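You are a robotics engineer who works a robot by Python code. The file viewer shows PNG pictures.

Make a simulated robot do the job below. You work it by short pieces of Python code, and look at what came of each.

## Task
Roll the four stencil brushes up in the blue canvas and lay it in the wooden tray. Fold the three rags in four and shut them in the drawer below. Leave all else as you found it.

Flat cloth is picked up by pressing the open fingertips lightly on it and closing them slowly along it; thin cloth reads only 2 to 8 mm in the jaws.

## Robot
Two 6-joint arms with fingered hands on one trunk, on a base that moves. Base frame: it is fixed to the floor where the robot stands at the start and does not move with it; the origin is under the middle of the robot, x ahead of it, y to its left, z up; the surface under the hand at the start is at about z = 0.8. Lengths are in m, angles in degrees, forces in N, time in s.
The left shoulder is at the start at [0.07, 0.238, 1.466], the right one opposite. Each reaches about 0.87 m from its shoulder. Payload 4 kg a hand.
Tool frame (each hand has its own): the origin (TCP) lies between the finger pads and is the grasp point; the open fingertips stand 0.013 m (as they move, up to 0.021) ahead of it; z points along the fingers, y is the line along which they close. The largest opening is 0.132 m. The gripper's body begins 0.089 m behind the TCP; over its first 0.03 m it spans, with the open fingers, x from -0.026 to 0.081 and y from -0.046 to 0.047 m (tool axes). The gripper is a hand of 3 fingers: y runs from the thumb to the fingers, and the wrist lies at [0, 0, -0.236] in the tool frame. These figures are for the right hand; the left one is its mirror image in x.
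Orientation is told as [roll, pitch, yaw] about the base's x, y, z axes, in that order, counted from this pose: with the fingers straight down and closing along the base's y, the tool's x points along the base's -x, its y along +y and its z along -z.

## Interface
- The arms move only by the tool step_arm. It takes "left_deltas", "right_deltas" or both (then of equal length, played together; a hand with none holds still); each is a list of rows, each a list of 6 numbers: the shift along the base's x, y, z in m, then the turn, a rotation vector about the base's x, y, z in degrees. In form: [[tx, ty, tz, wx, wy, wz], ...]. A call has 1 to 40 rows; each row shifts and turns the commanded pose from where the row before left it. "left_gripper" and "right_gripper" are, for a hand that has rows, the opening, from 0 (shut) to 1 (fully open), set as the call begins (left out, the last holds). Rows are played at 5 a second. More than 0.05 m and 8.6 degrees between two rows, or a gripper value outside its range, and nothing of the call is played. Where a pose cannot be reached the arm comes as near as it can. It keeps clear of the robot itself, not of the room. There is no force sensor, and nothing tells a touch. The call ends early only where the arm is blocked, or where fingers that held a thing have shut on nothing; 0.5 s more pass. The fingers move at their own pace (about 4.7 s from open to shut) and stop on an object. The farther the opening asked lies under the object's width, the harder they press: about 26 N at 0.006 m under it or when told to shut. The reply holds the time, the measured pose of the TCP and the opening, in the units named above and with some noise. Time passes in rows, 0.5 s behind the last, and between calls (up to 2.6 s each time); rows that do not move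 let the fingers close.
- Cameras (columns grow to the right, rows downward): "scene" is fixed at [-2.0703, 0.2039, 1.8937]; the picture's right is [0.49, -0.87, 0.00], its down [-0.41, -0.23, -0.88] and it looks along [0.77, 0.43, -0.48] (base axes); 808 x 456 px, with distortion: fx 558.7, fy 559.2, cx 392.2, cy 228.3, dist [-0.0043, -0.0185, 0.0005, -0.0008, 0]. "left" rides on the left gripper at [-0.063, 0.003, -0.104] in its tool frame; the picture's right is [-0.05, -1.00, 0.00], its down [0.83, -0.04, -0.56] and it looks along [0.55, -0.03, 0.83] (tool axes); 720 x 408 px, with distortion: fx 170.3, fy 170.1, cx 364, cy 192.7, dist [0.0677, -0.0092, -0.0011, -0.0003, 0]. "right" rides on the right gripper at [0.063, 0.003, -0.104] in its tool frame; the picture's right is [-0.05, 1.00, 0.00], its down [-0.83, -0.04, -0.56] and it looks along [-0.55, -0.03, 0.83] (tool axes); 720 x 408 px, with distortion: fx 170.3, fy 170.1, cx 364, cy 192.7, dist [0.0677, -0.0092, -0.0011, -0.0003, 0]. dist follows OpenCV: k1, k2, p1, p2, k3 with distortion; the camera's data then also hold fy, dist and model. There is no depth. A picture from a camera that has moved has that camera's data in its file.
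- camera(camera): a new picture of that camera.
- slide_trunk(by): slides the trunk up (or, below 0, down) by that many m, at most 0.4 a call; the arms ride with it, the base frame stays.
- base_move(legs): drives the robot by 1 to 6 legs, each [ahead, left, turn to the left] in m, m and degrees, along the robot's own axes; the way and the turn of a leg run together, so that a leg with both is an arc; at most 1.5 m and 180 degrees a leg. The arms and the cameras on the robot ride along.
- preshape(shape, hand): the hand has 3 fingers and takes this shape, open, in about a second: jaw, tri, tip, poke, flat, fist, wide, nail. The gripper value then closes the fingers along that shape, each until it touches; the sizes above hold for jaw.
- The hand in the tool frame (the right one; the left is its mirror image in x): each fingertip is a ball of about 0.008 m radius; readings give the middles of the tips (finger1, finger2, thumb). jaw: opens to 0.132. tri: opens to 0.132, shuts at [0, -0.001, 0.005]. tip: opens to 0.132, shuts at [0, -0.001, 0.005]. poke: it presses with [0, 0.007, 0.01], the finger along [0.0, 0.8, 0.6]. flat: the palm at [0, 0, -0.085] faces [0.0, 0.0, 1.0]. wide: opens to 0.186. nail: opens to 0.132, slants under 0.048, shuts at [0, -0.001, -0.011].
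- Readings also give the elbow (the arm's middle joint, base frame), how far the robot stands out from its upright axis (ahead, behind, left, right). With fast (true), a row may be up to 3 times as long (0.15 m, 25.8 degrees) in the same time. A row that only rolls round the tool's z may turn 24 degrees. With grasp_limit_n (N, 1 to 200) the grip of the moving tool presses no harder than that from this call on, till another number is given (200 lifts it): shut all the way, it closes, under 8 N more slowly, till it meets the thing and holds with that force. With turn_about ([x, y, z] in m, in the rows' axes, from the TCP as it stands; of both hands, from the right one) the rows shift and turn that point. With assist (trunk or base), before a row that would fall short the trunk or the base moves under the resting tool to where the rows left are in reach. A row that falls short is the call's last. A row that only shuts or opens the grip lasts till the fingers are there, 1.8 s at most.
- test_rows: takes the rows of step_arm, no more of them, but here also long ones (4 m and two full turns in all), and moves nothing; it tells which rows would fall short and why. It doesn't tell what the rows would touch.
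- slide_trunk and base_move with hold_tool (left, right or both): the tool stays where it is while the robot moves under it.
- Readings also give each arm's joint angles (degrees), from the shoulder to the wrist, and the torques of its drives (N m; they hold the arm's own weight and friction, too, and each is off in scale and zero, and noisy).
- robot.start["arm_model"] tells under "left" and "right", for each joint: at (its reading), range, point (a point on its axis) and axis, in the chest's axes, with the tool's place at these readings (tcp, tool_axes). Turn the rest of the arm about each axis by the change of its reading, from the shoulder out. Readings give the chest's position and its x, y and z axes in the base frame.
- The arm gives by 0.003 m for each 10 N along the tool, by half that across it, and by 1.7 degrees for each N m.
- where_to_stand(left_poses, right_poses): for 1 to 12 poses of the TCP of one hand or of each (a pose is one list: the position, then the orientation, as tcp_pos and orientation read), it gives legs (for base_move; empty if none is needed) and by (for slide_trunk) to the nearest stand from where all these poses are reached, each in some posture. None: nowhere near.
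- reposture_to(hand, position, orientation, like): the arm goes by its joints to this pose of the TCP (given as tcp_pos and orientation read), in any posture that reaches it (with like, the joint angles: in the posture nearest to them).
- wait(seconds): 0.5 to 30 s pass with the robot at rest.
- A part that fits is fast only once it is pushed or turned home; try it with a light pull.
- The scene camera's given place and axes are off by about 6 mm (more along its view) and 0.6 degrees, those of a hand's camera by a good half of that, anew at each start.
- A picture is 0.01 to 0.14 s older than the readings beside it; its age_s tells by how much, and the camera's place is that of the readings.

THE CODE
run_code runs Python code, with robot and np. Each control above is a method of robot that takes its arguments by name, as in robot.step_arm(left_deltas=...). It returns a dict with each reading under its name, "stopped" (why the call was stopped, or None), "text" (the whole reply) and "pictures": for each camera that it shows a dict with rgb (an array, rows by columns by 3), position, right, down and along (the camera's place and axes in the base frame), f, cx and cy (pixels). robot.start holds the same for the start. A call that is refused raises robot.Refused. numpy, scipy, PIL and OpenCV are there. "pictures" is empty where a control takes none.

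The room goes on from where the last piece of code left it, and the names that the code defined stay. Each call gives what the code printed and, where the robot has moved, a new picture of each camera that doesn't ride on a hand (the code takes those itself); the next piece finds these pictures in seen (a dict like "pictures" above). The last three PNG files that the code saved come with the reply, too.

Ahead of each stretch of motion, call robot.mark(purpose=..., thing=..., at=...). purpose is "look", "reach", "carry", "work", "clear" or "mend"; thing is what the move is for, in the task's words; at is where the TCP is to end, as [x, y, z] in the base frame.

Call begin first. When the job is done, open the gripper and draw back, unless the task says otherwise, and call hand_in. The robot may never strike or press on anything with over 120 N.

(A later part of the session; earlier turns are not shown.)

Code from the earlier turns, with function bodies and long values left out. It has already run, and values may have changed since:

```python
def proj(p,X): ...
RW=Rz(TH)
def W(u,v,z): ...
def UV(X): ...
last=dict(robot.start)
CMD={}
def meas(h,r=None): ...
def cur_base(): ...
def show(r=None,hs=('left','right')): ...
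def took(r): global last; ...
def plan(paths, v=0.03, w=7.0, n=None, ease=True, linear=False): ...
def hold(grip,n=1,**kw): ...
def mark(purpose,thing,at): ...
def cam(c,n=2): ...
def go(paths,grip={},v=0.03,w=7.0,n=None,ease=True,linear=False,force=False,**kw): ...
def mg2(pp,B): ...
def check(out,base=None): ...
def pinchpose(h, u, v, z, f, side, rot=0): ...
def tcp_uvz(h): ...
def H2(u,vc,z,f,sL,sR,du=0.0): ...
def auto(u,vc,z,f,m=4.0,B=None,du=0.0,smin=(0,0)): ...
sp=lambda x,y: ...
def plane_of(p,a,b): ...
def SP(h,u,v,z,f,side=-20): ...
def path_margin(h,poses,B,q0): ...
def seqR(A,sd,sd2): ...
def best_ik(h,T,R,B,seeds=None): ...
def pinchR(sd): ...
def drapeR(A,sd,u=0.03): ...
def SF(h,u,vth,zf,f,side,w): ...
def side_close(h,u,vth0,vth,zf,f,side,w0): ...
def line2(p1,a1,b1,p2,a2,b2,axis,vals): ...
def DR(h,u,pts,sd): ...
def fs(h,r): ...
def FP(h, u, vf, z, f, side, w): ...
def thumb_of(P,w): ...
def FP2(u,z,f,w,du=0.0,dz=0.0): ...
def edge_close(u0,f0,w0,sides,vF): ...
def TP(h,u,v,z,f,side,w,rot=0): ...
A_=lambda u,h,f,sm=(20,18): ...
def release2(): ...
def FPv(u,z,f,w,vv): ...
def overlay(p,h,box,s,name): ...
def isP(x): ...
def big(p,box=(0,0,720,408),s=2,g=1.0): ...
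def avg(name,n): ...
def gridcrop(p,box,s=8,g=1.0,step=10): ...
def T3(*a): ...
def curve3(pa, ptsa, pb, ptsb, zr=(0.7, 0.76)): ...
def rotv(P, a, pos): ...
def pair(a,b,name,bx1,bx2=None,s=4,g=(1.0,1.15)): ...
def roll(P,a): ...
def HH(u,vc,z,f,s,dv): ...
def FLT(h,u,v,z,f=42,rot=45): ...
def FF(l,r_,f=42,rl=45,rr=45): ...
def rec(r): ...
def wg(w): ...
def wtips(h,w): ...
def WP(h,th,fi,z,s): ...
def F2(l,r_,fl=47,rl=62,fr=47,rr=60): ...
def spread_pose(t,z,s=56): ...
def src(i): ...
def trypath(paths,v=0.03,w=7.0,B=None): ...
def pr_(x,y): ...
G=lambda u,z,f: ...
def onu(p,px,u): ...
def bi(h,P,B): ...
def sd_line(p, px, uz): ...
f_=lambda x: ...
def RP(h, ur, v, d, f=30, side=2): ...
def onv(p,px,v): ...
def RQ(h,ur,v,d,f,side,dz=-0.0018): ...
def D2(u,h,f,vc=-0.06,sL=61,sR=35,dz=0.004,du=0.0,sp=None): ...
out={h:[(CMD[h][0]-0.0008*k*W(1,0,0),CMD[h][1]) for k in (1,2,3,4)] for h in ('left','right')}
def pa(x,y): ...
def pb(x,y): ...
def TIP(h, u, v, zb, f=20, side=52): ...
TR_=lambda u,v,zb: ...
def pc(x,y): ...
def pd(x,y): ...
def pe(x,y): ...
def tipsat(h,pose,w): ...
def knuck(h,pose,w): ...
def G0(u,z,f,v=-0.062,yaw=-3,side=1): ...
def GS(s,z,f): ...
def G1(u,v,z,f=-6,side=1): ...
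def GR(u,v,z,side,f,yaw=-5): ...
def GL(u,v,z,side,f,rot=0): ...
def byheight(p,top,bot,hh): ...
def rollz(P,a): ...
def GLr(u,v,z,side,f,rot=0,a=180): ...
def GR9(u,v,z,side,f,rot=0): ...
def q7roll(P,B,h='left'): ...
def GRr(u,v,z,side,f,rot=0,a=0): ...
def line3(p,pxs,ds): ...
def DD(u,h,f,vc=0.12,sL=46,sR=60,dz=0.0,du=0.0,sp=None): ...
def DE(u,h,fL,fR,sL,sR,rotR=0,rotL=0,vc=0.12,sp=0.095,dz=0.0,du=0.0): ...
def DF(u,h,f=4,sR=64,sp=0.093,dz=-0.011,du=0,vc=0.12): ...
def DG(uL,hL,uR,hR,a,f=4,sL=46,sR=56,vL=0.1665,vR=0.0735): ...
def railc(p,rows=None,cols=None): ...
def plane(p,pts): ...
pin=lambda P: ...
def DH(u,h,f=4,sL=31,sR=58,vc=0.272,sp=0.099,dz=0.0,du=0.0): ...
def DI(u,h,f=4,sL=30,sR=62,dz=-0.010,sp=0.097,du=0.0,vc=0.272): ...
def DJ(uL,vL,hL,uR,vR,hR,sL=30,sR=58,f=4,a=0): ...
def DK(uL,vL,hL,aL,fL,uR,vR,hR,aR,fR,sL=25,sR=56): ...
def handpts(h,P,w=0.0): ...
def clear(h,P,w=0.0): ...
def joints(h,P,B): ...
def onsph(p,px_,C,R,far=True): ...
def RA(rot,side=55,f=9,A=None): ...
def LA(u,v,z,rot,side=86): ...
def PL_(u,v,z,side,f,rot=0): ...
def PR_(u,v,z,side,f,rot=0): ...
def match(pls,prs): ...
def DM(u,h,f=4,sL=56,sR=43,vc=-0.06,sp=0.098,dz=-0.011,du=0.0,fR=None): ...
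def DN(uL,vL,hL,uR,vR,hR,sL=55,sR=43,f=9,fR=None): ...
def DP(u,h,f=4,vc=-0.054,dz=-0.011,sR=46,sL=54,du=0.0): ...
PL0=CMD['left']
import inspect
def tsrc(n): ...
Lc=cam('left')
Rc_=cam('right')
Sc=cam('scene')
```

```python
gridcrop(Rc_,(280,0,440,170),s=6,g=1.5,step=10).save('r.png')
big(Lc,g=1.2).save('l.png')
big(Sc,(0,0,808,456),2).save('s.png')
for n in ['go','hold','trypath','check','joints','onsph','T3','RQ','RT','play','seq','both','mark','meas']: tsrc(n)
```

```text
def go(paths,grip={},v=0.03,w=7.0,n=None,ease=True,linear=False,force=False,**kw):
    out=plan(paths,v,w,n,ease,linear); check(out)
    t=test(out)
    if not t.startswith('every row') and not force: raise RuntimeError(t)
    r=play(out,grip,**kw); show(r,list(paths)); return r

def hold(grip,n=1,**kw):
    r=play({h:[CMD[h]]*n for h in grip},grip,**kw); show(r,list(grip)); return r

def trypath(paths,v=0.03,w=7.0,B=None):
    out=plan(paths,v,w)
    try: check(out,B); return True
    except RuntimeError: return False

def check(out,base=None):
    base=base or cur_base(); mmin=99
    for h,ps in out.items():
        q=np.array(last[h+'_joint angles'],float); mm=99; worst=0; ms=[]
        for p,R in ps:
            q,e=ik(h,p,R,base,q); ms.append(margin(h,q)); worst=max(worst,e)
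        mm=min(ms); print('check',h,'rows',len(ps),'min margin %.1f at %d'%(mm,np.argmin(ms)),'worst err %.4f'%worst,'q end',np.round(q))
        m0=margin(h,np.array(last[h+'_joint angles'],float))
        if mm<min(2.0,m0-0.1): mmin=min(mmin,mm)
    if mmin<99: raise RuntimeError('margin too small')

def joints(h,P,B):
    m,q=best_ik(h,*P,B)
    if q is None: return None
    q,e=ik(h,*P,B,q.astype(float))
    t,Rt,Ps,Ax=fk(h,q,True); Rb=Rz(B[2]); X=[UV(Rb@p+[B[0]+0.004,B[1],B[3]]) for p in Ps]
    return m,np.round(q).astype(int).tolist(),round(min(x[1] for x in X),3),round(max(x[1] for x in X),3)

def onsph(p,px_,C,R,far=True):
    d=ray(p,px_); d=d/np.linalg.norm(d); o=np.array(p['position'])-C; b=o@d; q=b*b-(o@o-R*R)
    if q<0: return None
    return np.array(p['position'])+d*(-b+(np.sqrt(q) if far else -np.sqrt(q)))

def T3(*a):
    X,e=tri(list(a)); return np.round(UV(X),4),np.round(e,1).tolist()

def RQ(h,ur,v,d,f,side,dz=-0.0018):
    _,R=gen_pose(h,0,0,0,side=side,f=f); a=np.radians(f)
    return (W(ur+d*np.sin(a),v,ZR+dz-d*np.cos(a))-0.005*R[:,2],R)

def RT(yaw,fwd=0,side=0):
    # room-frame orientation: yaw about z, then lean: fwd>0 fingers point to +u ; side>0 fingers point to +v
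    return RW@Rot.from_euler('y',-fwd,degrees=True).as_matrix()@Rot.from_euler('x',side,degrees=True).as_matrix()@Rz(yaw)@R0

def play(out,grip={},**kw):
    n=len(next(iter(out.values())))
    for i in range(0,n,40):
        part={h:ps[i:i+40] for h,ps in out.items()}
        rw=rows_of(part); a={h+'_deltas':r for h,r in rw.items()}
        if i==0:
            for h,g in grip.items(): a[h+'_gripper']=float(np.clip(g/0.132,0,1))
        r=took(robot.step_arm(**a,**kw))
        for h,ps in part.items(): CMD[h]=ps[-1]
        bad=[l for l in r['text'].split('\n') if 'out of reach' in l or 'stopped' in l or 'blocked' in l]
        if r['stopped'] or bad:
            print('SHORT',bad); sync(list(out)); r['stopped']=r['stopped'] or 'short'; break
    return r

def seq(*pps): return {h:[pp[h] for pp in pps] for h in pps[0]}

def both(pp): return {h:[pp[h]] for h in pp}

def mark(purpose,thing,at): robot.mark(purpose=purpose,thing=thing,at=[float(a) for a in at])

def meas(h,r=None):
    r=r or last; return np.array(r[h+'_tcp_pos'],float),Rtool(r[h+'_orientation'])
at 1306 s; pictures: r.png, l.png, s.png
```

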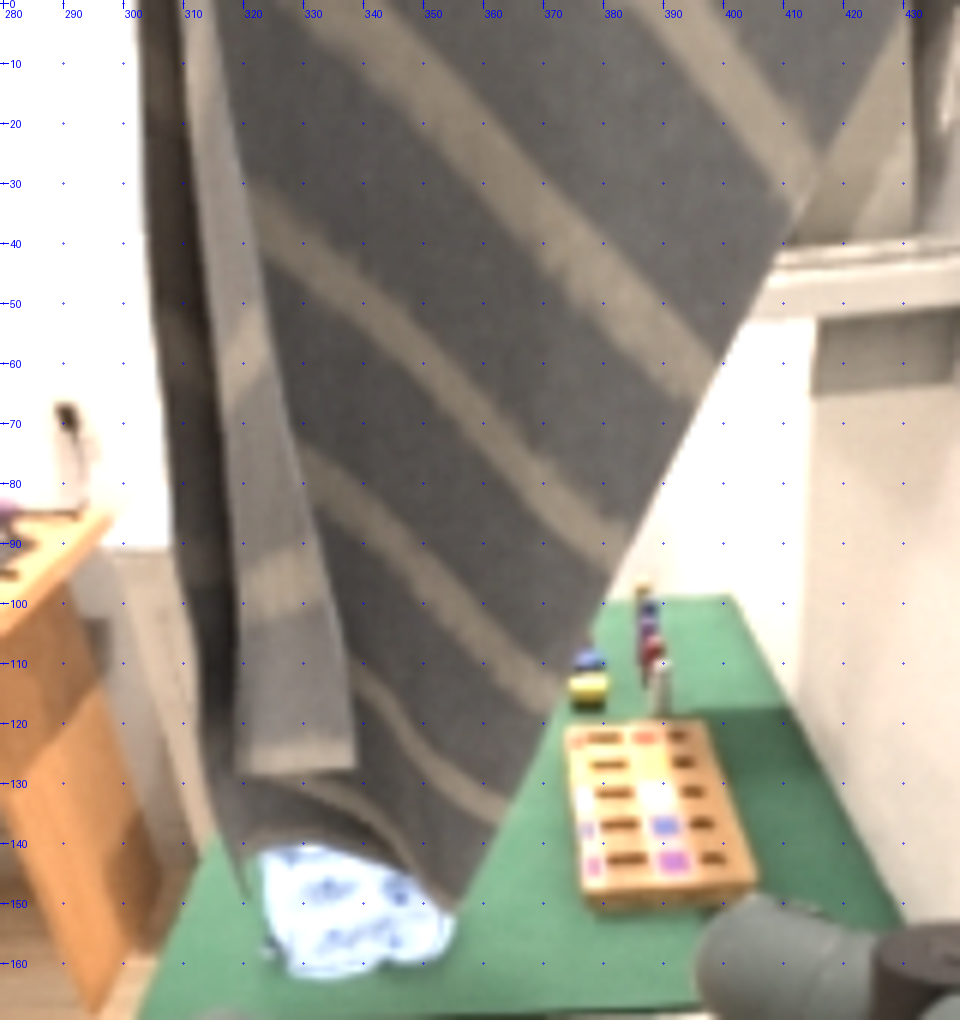

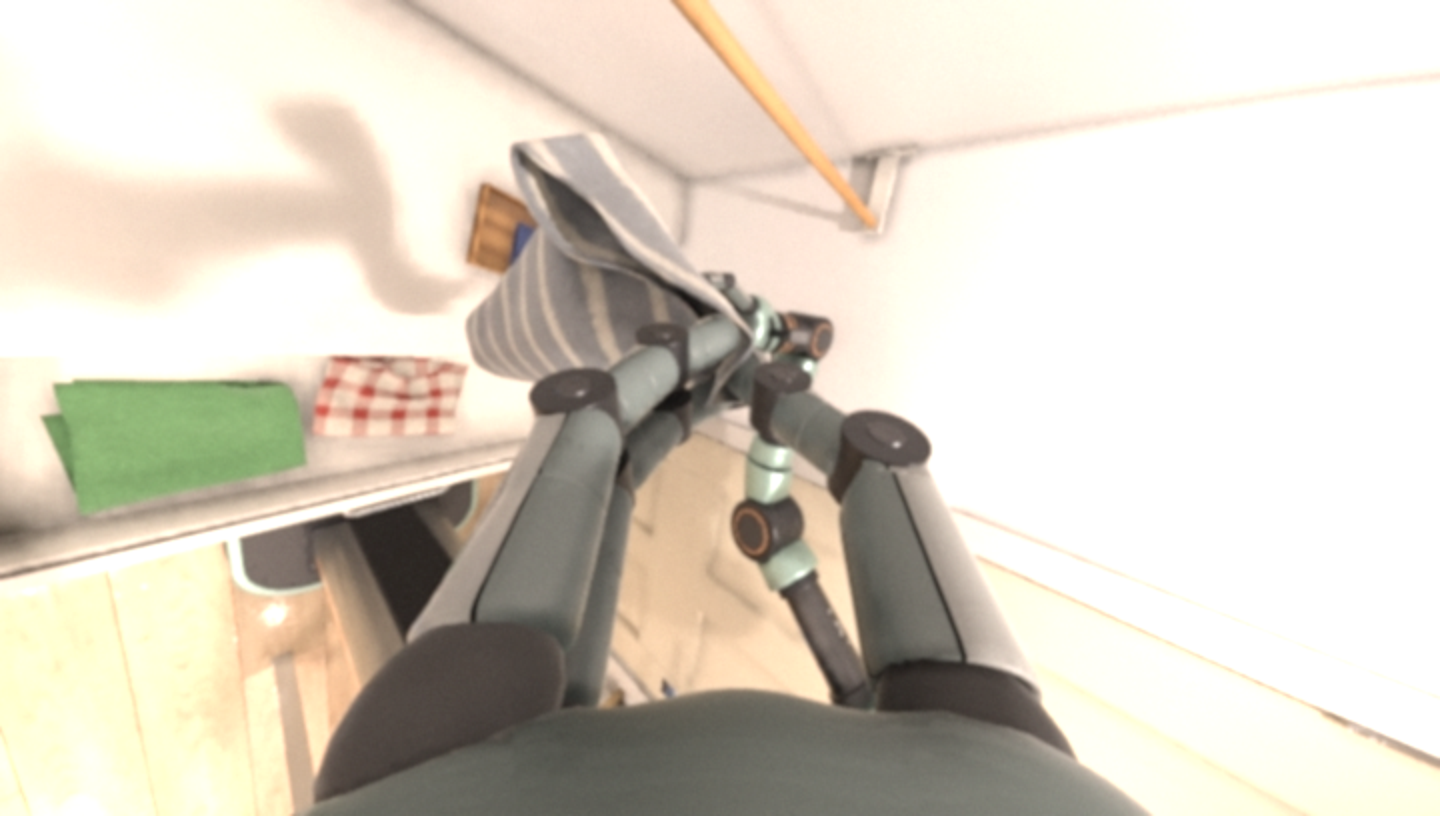

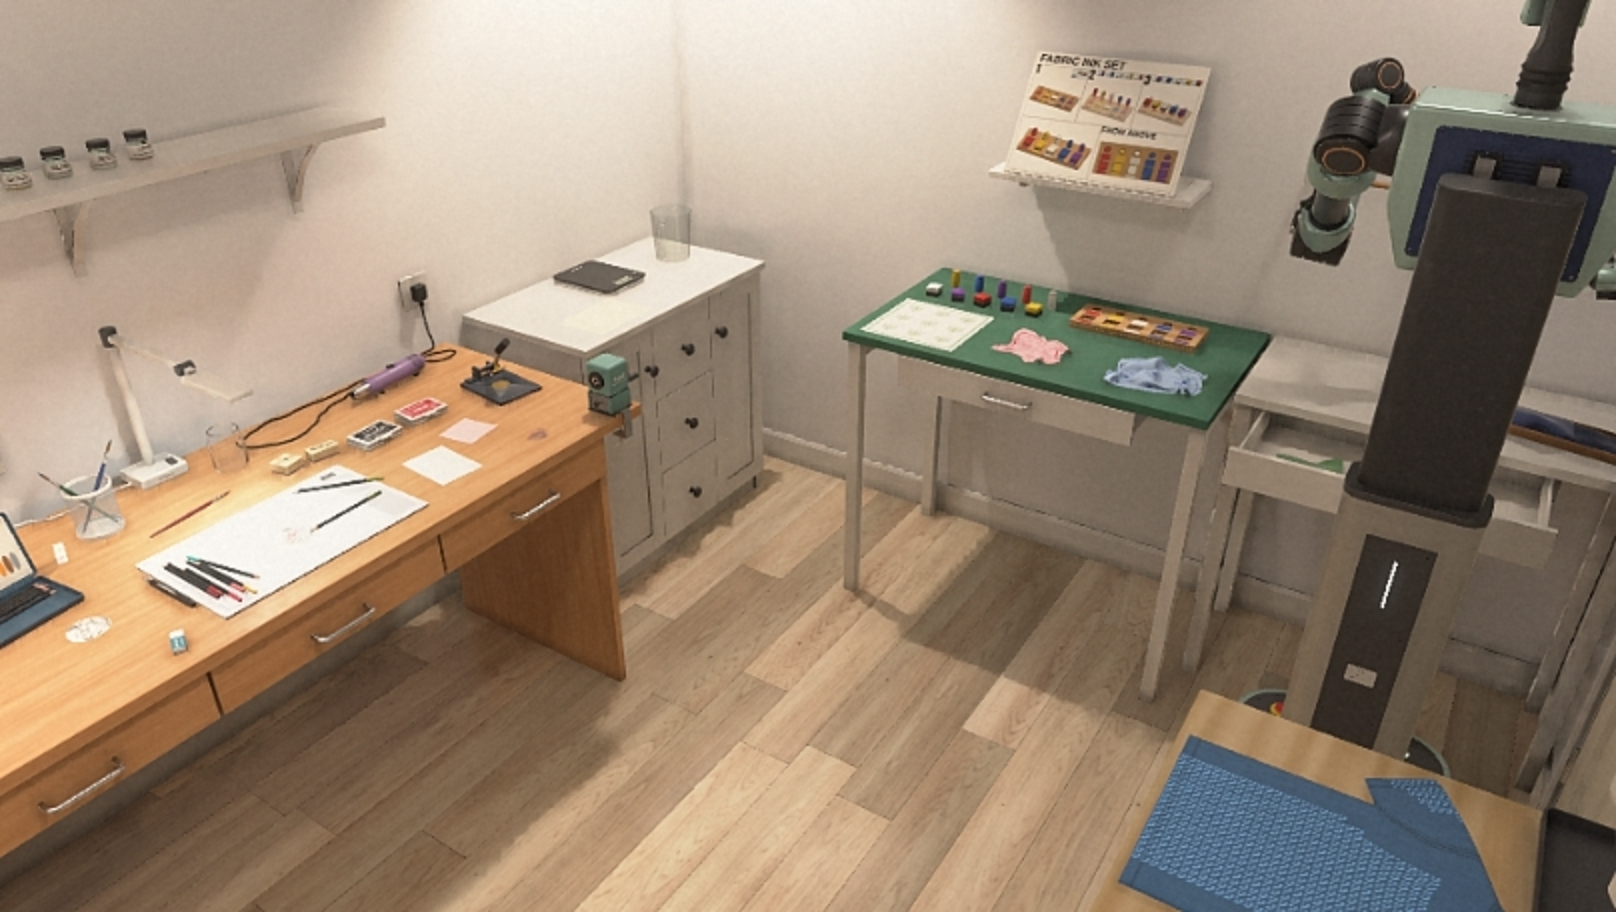

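```python
C=pin(meas('left')); print('pinch',UV(C).round(4),'cam',UV(np.array(Rc_['position'])).round(4))
for nm,px in [('FR a',(338.5,127)),('FR b',(319.5,128)),('BR',(321,150)),('crease far',(355,152)),('edge top',(316,0)),('edge top2',(303,0)),('crease up',(430,3)),('mid arch',(331,140))]:
    s=nm+': '
    for R in (0.21,0.22,0.23,0.24,0.25,0.26):
        for far in (False,True):
            X=onsph(Rc_,px,C,R,far)
            if X is not None: s+=f' R{R}{"f" if far else "n"} {UV(X).round(3).tolist()}'
    print(s)
gridcrop(Lc,(220,50,400,230),s=6,g=0.95,step=10).save('l.png')
```

```text
pinch [0.42   0.1394 1.3353] cam [ 0.425  -0.1277  1.2174]
FR a:  R0.22n [0.403, 0.003, 1.164] R0.22f [0.386, 0.109, 1.12] R0.23n [0.408, -0.025, 1.175] R0.23f [0.381, 0.137, 1.109] R0.24n [0.412, -0.047, 1.184] R0.24f [0.377, 0.158, 1.1] R0.25n [0.415, -0.065, 1.192] R0.25f [0.374, 0.176, 1.092] R0.26n [0.417, -0.082, 1.198] R0.26f [0.372, 0.193, 1.086]
FR b:  R0.22n [0.387, 0.01, 1.161] R0.22f [0.365, 0.087, 1.129] R0.23n [0.396, -0.023, 1.174] R0.23f [0.356, 0.12, 1.115] R0.24n [0.402, -0.046, 1.184] R0.24f [0.35, 0.143, 1.106] R0.25n [0.407, -0.065, 1.191] R0.25f [0.344, 0.162, 1.098] R0.26n [0.412, -0.081, 1.198] R0.26f [0.34, 0.178, 1.091]
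BR:  R0.24n [0.392, -0.019, 1.157] R0.24f [0.37, 0.054, 1.117] R0.25n [0.402, -0.052, 1.175] R0.25f [0.36, 0.087, 1.098] R0.26n [0.409, -0.075, 1.188] R0.26f [0.353, 0.11, 1.086]
crease far:  R0.24n [0.416, -0.017, 1.153] R0.24f [0.409, 0.058, 1.11] R0.25n [0.419, -0.05, 1.173] R0.25f [0.407, 0.092, 1.09] R0.26n [0.42, -0.073, 1.186] R0.26f [0.405, 0.115, 1.077]
edge top:  R0.21n [0.409, -0.038, 1.223] R0.21f [0.348, 0.314, 1.244] R0.22n [0.411, -0.049, 1.222] R0.22f [0.346, 0.326, 1.245] R0.23n [0.413, -0.06, 1.221] R0.23f [0.344, 0.337, 1.246] R0.24n [0.415, -0.071, 1.221] R0.24f [0.342, 0.348, 1.246] R0.25n [0.417, -0.082, 1.22] R0.25f [0.34, 0.359, 1.247] R0.26n [0.419, -0.093, 1.219] R0.26f [0.339, 0.37, 1.248]
edge top2:  R0.21n [0.405, -0.037, 1.223] R0.21f [0.329, 0.305, 1.244] R0.22n [0.408, -0.049, 1.222] R0.22f [0.326, 0.317, 1.245] R0.23n [0.41, -0.06, 1.222] R0.23f [0.324, 0.328, 1.246] R0.24n [0.413, -0.071, 1.221] R0.24f [0.321, 0.339, 1.246] R0.25n [0.415, -0.082, 1.22] R0.25f [0.319, 0.35, 1.247] R0.26n [0.417, -0.093, 1.22] R0.26f [0.316, 0.361, 1.248]
crease up:  R0.21n [0.449, -0.034, 1.22] R0.21f [0.531, 0.283, 1.23] R0.22n [0.446, -0.046, 1.22] R0.22f [0.534, 0.296, 1.23] R0.23n [0.443, -0.058, 1.22] R0.23f [0.537, 0.307, 1.231] R0.24n [0.44, -0.07, 1.219] R0.24f [0.54, 0.319, 1.231] R0.25n [0.437, -0.081, 1.219] R0.25f [0.543, 0.331, 1.231] R0.26n [0.434, -0.092, 1.218] R0.26f [0.546, 0.342, 1.232]
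mid arch:  R0.23n [0.397, -0.004, 1.157] R0.23f [0.379, 0.075, 1.118] R0.24n [0.404, -0.037, 1.173] R0.24f [0.372, 0.108, 1.102] R0.25n [0.41, -0.059, 1.184] R0.25f [0.367, 0.13, 1.091] R0.26n [0.414, -0.078, 1.193] R0.26f [0.363, 0.149, 1.082]
at 1306 s; pictures: l.png
```

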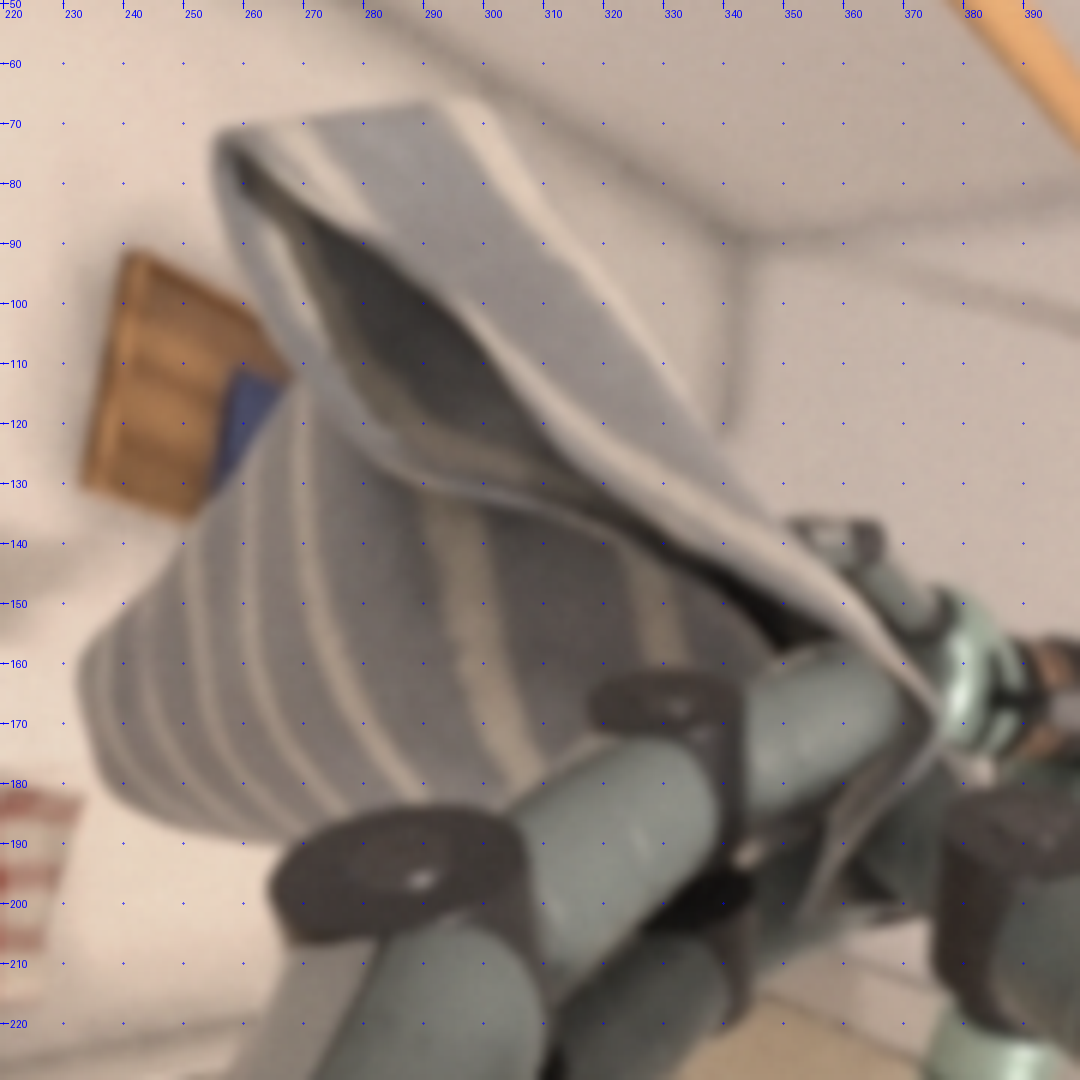

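```python
R1=Rc_
P=GR9(0.385,0.005,1.09,86,0)
print(joints('right',P,cur_base()))
mark('reach','grey rag corner',P[0])
r=go({'right':[P]},v=0.02)
Rc_=cam('right'); R2=Rc_
gridcrop(Rc_,(280,0,460,170),s=6,g=1.5,step=10).save('r.png')
```

```text
(np.float64(16.9), [22, 4, 0, 61, 90, -92, -7], np.float64(-0.231), np.float64(-0.123))
check right rows 6 min margin 16.9 at 5 worst err 0.0001 q end [ 22.   4.   0.  61.  90. -92.  -7.]
t 1307.7 stopped None base [-0.14, 0.0557, -4.3] chest z 1.4592
right uvz [0.385  0.0048 1.0903] err mm [ 0.  -0.2  0.3] rot err [0.1 0.1 0.1] w 0.0445 q [22.2, 4.8, 0.0, 61.0, 90.3, -91.8, -6.9] tq [13.93, 1.57, -0.15, 6.11, 0.84, -0.21, -0.04]
at 1308 s; pictures: scene, r.png
```

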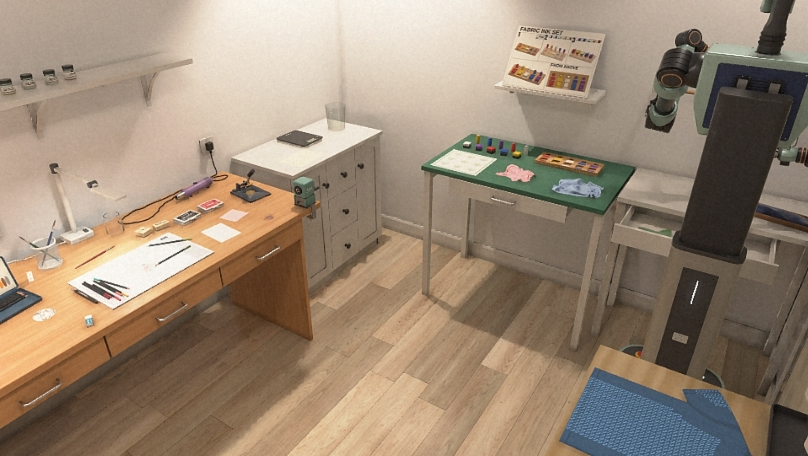

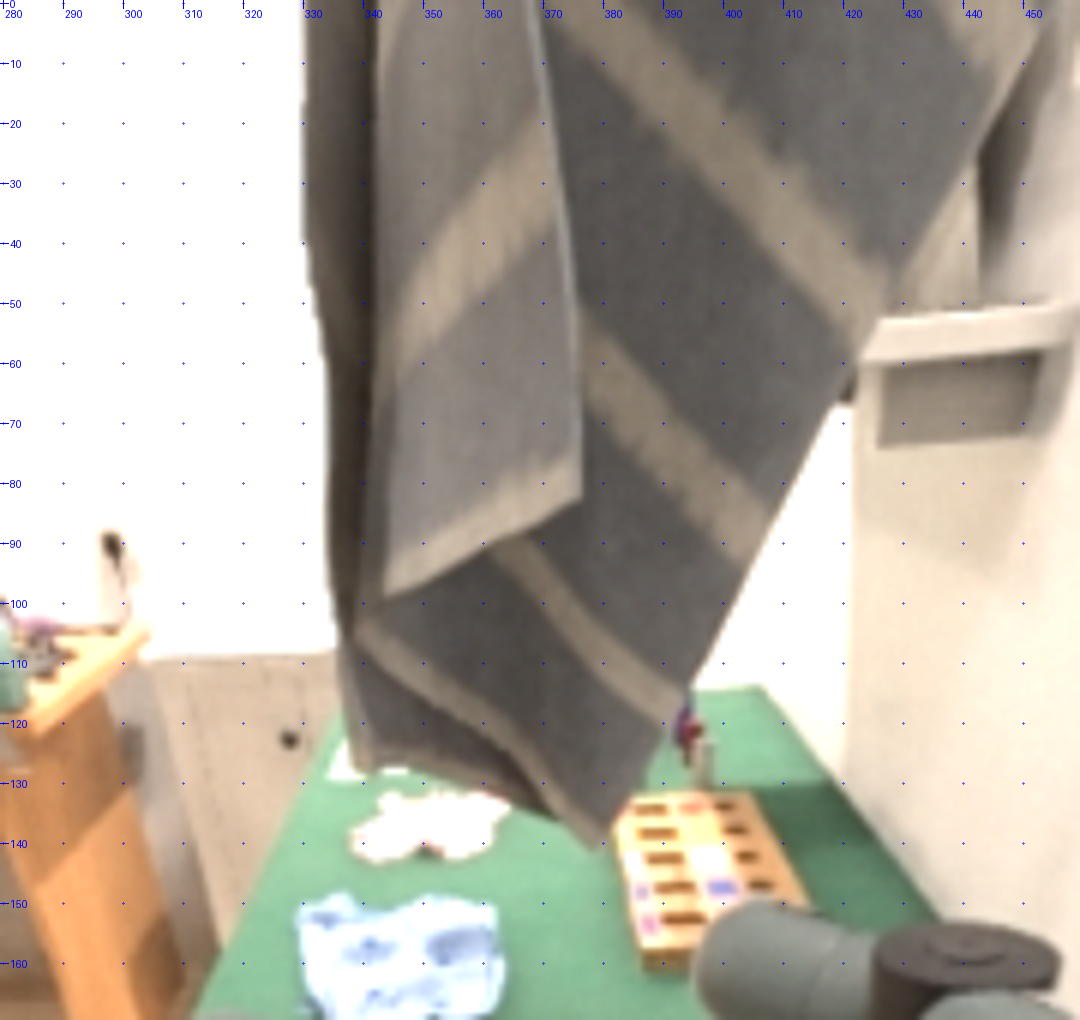

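```python
for nm,a,b in [('FR a',(338.7,127.3),(376.3,82.3)),('FR b',(319,128.3),(343.5,99)),('BR',(321.5,150),(339,127.5)),('crease far',(355,152),(378.5,141.5)),('stripe on flap edge',(332.5,95),(372,27))]:
    X,e=T3((R1,a),(R2,b)); print(nm,X,e,'dist to pinch',np.linalg.norm(W(*X)-C).round(3))
big(Rc_,g=1.2).save('r.png')
```

```text
FR a [0.3966 0.0472 1.1448] [[0.6, 0.4], [-0.8, -0.6]] dist to pinch 0.213
FR b [0.3685 0.0773 1.1317] [[1.2, 0.6], [-1.6, -1.0]] dist to pinch 0.219
BR [0.3646 0.0695 1.1087] [[-1.1, -0.4], [1.4, 0.7]] dist to pinch 0.244
crease far [0.4039 0.1199 1.0743] [[-0.2, -0.2], [0.3, 0.2]] dist to pinch 0.262
stripe on flap edge [0.3944 0.0553 1.1717] [[0.8, 0.5], [-1.1, -0.9]] dist to pinch 0.186
at 1308 s; pictures: r.png
```

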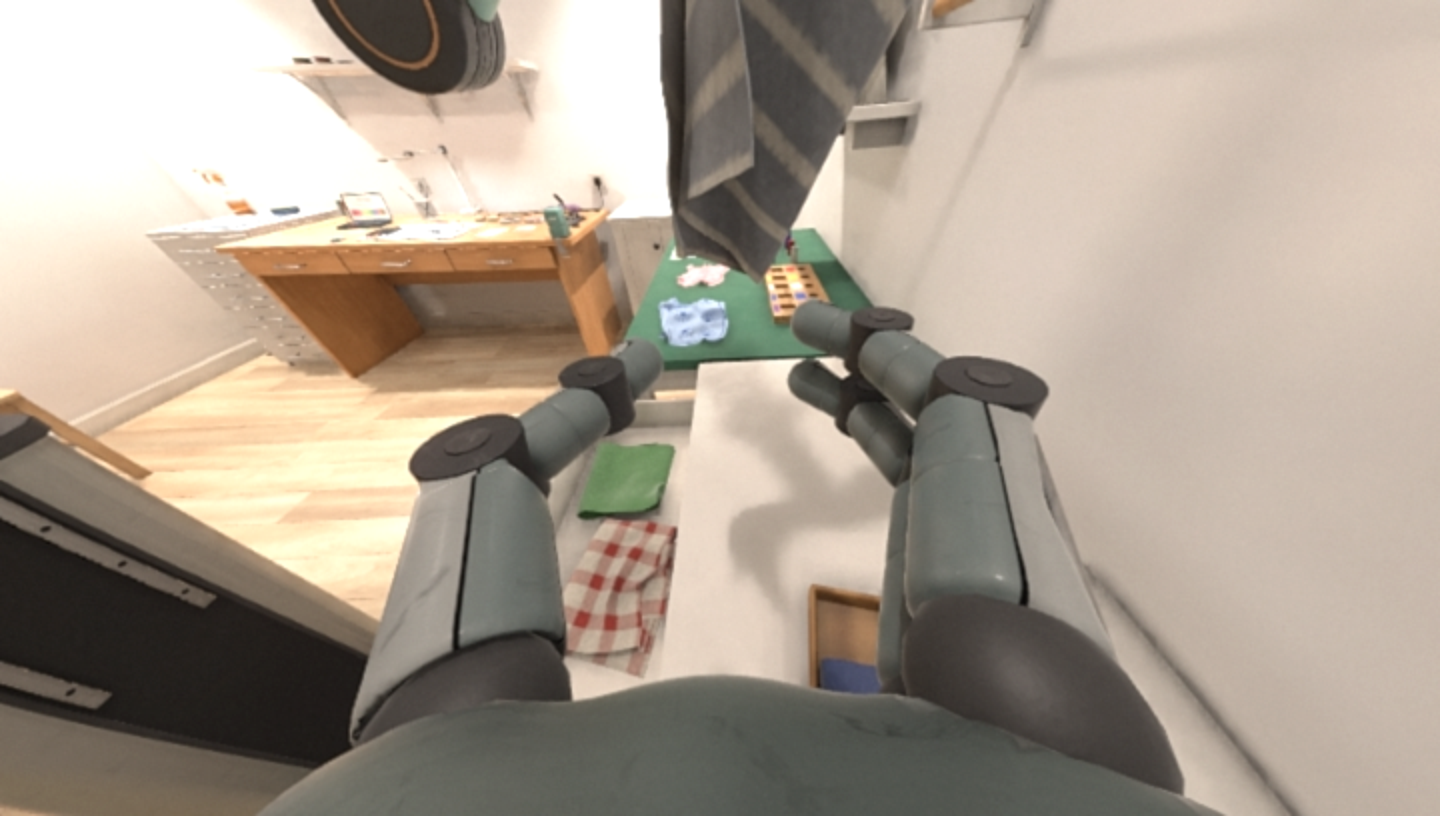

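```python
PP=PR_(0.388,0.0605,1.156,77,0,14)
print(joints('right',PP,cur_base()), PP[1][:,2]@RW)
def back(P,d): return (P[0]-d*P[1][:,2],P[1])
mark('reach','grey rag corner',PP[0])
r=go({'right':[back(PP,0.033)]},grip={'right':0.032},v=0.018)
Rc_=cam('right'); R3=Rc_
gridcrop(Rc_,(290,40,450,220),s=6,g=1.5,step=10).save('r.png')
print(proj(Rc_,W(0.3966,0.0472,1.1448)),proj(Rc_,W(0.3685,0.0773,1.1317)),proj(Rc_,W(0.3646,0.0695,1.1087)), proj(Rc_,pin(PP)))
```

```text
(np.float64(11.4), [33, -3, 0, 62, 76, -104, 3], np.float64(-0.193), np.float64(-0.116)) [-0.2357  0.9454 -0.225 ]
check right rows 7 min margin 9.7 at 6 worst err 0.0001 q end [  35.    1.    0.   61.   79. -105.    3.]
t 1309.5 stopped None base [-0.14, 0.0557, -4.3] chest z 1.4592
right uvz [0.3978 0.0242 1.1645] err mm [ 0.8 -0.4 -0. ] rot err [-0.1 -0.1 -0.1] w 0.0319 q [34.9, 1.2, 0.0, 61.7, 79.1, -105.3, 3.1] tq [16.04, -0.3, -0.21, 6.35, 0.79, -0.04, -0.03]
[369.2675 180.9506] [350.0946 167.9307] [347.1304 187.4257] [362.6692 160.5527]
at 1310 s; pictures: scene, r.png
```

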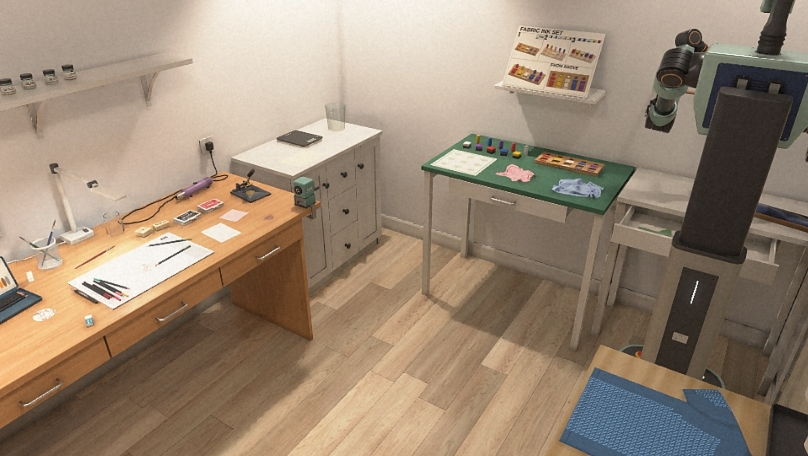

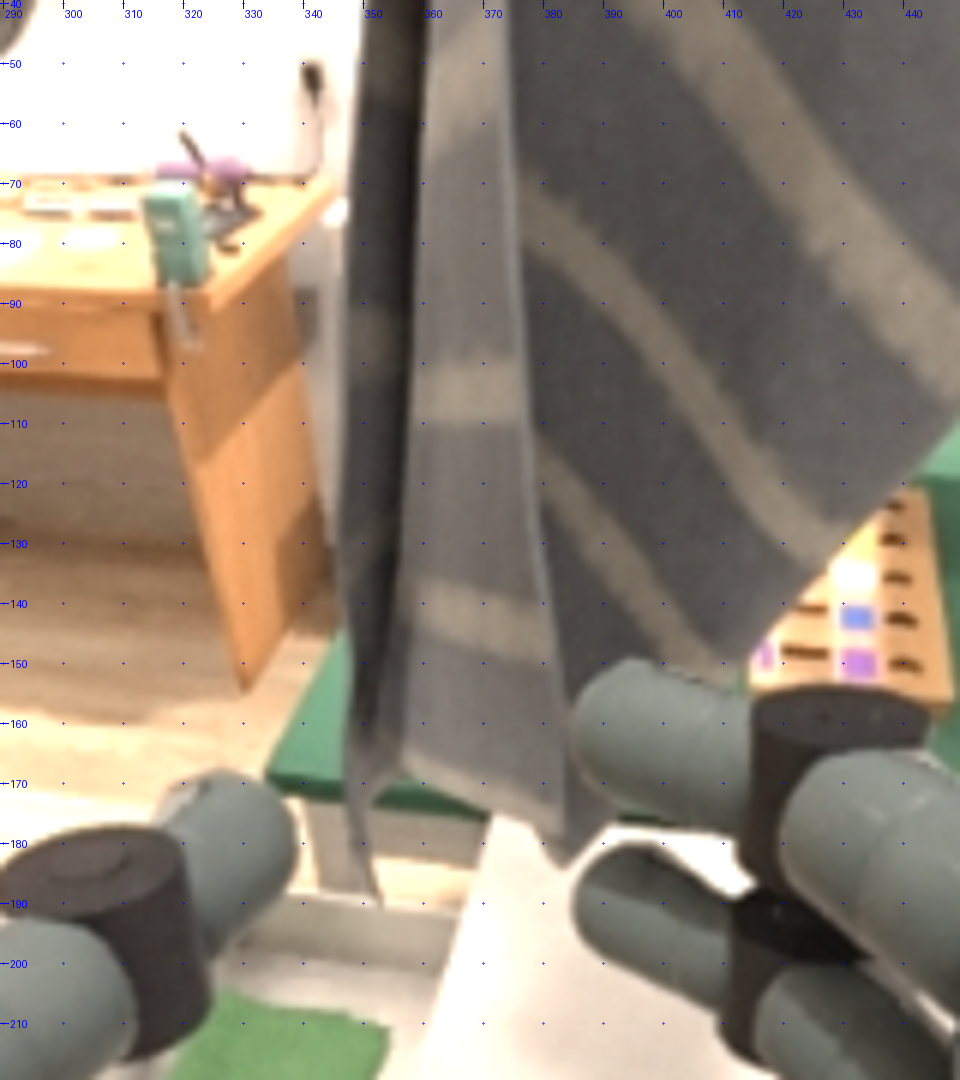

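```python
R3b=cam('right')
print(np.abs(R3b['rgb'].astype(float)-R3['rgb'])[40:200,340:440].mean())
for nm,a,b,c in [('FR a',(338.7,127.3),(376.3,82.3),(383.5,179.5)),('FR b',(319,128.3),(343.5,99),(356,168)),('BR',(321.5,150),(339,127.5),(353,190.5)),('crease far',(355,152),(378.5,141.5),(383,184)),('stripe',(332.5,95),(372,27),(381,145))]:
    print(nm,T3((R1,a),(R2,b),(R3,c)),T3((R2,b),(R3,c)))
print('tips',{k:v for k,v in last.items() if 'right' in k and 'tip' in k})
gridcrop(R3b,(320,120,420,220),s=9,g=1.5,step=10).save('r.png')
```

```text
2.0480625
FR a (array([0.4004, 0.0525, 1.1434]), [[4.8, -0.6], [4.1, 0.5], [-8.9, -0.9]]) (array([0.4029, 0.0555, 1.1424]), [[7.2, 1.4], [-5.6, -1.9]])
FR b (array([0.37  , 0.0801, 1.1306]), [[3.1, 0.5], [0.6, -0.2], [-3.7, -0.7]]) (array([0.3714, 0.0817, 1.1294]), [[2.5, 0.8], [-2.0, -0.7]])
BR (array([0.3678, 0.0661, 1.1096]), [[0.8, 0.2], [4.4, 0.8], [-4.2, -1.1]]) (array([0.3682, 0.0664, 1.1092]), [[4.8, 1.1], [-3.8, -1.1]])
crease far (array([0.4027, 0.115 , 1.0768]), [[-1.2, 0.0], [-0.4, -0.2], [1.7, 0.4]]) (array([0.4017, 0.114 , 1.0775]), [[-1.1, -0.4], [0.9, 0.5]])
stripe (array([0.3972, 0.0626, 1.1712]), [[4.6, -1.3], [2.9, 1.4], [-7.9, -0.1]]) (array([0.3994, 0.0654, 1.1711]), [[6.0, 1.8], [-4.7, -1.6]])
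tips {'right_fingertips': [[0.0118, 0.0243, 0.0047], [-0.0115, 0.0249, 0.0047], [-0.0002, -0.0247, 0.0041]]}
at 1310 s; pictures: r.png
```

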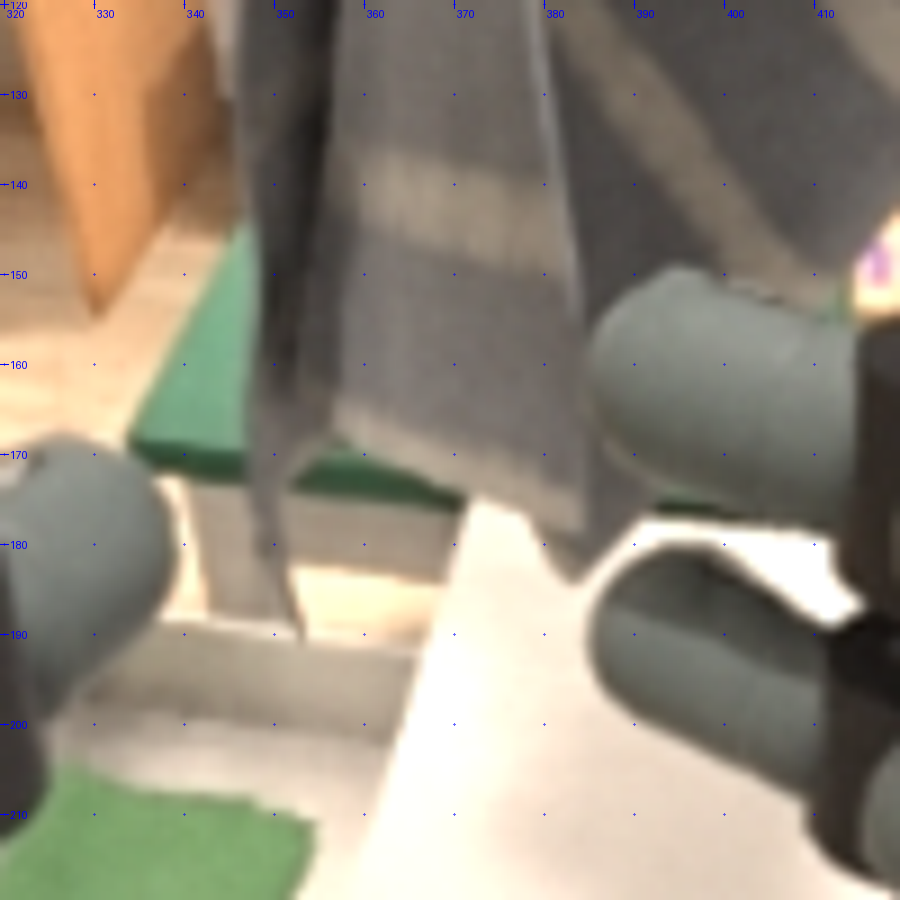

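```python
print(onv(R3b,(384,179),0.053), onv(R3b,(356,168),0.081))
PP=PR_(0.3965,0.0655,1.1545,77,0,14)
P1=PR_(0.405,0.037,1.161,77,0,14)
mark('reach','grey rag corner',PP[0])
r=go({'right':[P1,PP]},v=0.012)
Rc_=cam('right'); R4=Rc_
gridcrop(Rc_,(300,90,440,230),s=7,g=1.5,step=10).save('r.png')
```

```text
[0.4088 0.053  1.1439] [0.374  0.081  1.1295]
check right rows 6 min margin 9.9 at 0 worst err 0.0001 q end [  35.   -3.    0.   59.   75. -103.    1.]
t 1311.2 stopped None base [-0.14, 0.0557, -4.3] chest z 1.4592
right uvz [0.3983 0.0608 1.1549] err mm [ 0.6  0.1 -0.7] rot err [-0.1 -0.1 -0.2] w 0.0319 q [35.1, -3.0, 0.0, 59.6, 75.2, -102.8, 1.6] tq [16.68, -1.28, -0.19, 6.12, 0.83, 0.05, -0.03]
at 1311 s; pictures: scene, r.png
```

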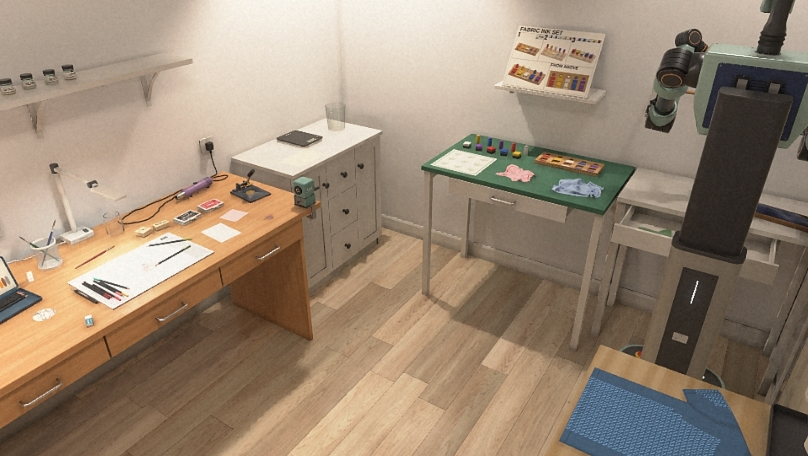

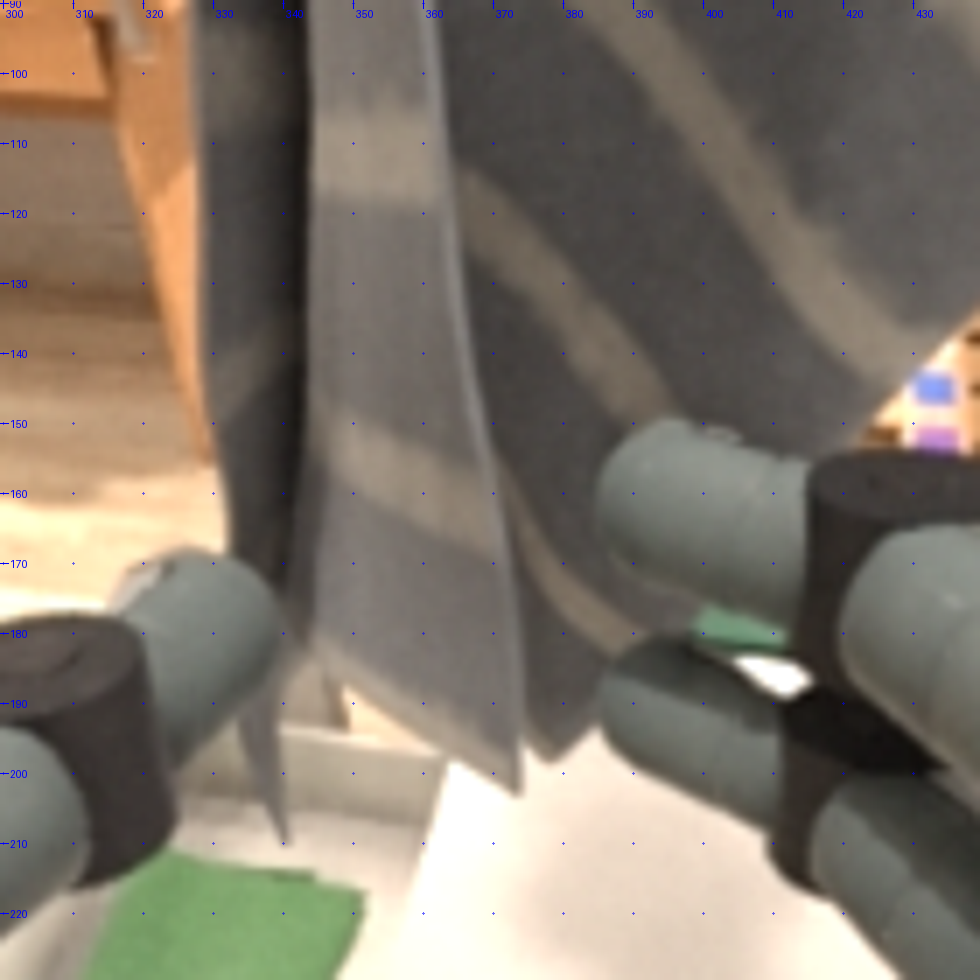

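```python
Pm=meas('right')
for nm,a,b in [('FR',(384,179),(374,203)),('FRb',(356,168),(344,183)),('BR',(353,190.5),(340.5,210)),('stripe',(381,145),(370.5,163))]:
    X,e=T3((R3b,a),(R4,b)); print(nm,X,e,'tool',(Pm[1].T@(W(*X)-Pm[0])).round(4))
```

```text
FR [0.4086 0.05   1.1469] [[-0.7, -0.3], [0.8, 0.4]] tool [-0.0107  0.0075 -0.0108]
FRb [0.3717 0.0864 1.1253] [[-0.3, -0.3], [0.4, 0.3]] tool [-0.0218 -0.0197  0.0371]
BR [0.3721 0.0666 1.1083] [[-0.3, -0.2], [0.4, 0.2]] tool [-0.0427 -0.0241  0.0221]
stripe [0.4043 0.0589 1.174 ] [[-0.0, -0.0], [0.1, 0.0]] tool [ 0.0178  0.0054 -0.0076]
at 1311 s; pictures: none, as the robot has not moved
```

```python
r=hold({'right':0.0},n=4,grasp_limit_n=14)
Rc_=cam('right')
gridcrop(Rc_,(300,90,440,230),s=7,g=1.5,step=10).save('r.png')
print(last['right_fingertips'])
```

```text
t 1313.5 stopped None base [-0.14, 0.0557, -4.3] chest z 1.4592
right uvz [0.3984 0.0605 1.1551] err mm [ 0.7 -0.2 -0.5] rot err [-0.1 -0.1 -0.2] w 0.0 q [35.1, -2.9, 0.0, 59.6, 75.2, -102.9, 1.6] tq [16.21, -1.01, -0.13, 6.39, 0.87, 0.0, 0.02]
[[0.012, 0.0054, 0.0066], [-0.0112, 0.004, 0.0062], [-0.0012, -0.0033, 0.0046]]
at 1314 s; pictures: scene, r.png
```

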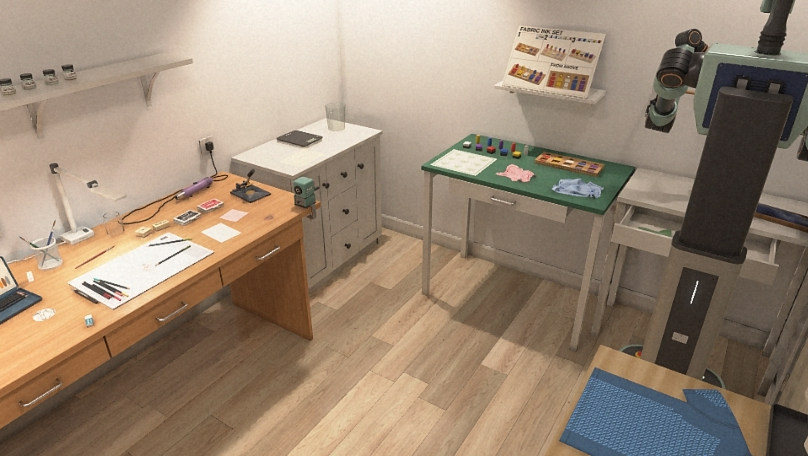

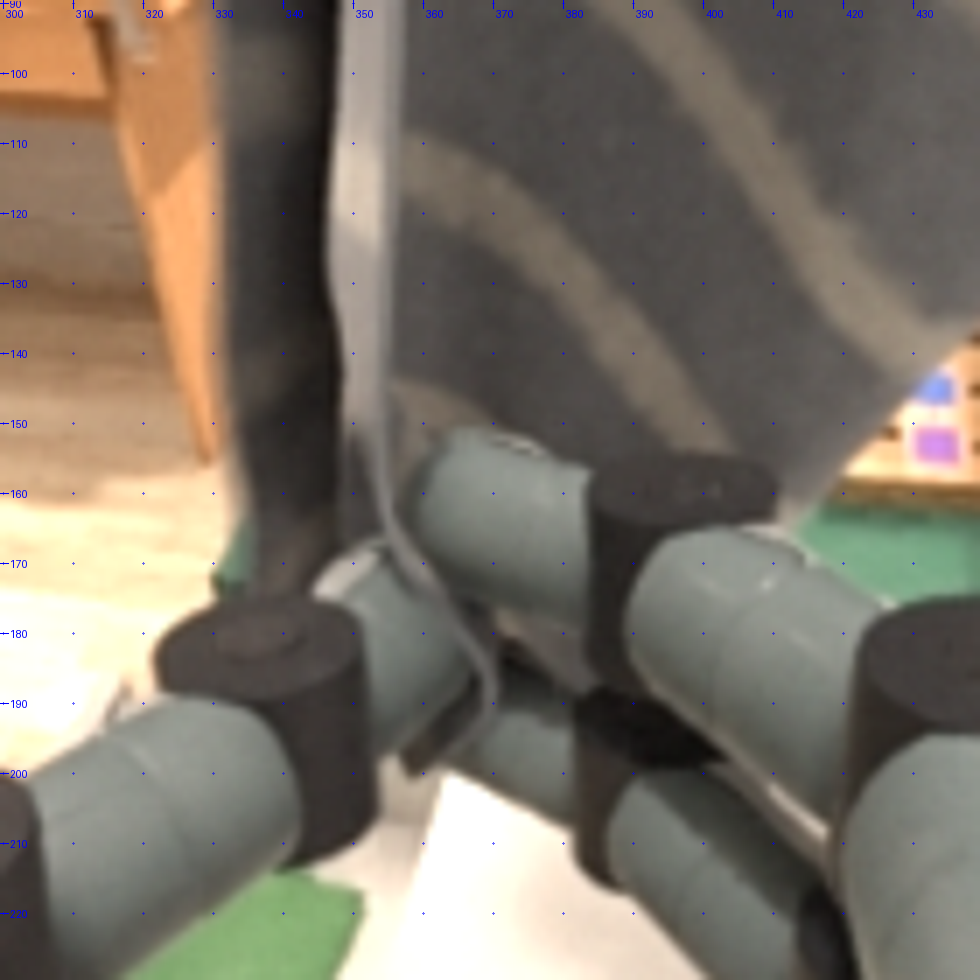

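```python
RA1=PR_(0.41,-0.02,1.255,58,12,8); RA2=PR_(0.435,-0.025,1.345,34,29,3); RA3=PR_(0.45,-0.005,1.39,16,42)
LA1=rollz(PL_(0.42,0.145,1.33,46,31),-120); LA2=rollz(PL_(0.425,0.15,1.315,47,30),-120); LA3=rollz(PL_(0.43,0.15,1.295,48,28),-120)
for h,Ps in (('right',(RA1,RA2,RA3)),('left',(LA1,LA2,LA3))):
    for P in Ps: print(h,joints(h,P,cur_base()))
paths={'right':[RA1,RA2,RA3],'left':[LA1,LA2,LA3]}
out=plan(paths,0.025,7.0); check(out)
print([round(float(np.linalg.norm(pin(a)-pin(b))),3) for a,b in zip(out['left'],out['right'])])
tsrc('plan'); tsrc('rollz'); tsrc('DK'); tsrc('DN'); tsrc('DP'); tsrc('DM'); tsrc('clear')
```

```text
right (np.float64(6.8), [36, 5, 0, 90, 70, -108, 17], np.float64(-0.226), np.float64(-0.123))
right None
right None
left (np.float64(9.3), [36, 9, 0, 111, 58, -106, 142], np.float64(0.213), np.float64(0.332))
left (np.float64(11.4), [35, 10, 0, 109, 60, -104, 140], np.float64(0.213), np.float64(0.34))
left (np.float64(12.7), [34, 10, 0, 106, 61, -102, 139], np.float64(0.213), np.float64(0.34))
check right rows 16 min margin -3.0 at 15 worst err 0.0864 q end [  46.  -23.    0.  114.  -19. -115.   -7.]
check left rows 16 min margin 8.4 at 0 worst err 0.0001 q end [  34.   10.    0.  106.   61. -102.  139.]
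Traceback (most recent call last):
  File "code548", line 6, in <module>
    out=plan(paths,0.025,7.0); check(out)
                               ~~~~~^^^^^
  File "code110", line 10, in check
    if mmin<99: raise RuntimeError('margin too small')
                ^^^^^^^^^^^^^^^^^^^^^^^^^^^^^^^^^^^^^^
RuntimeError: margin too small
at 1314 s; pictures: none, as the robot has not moved
```

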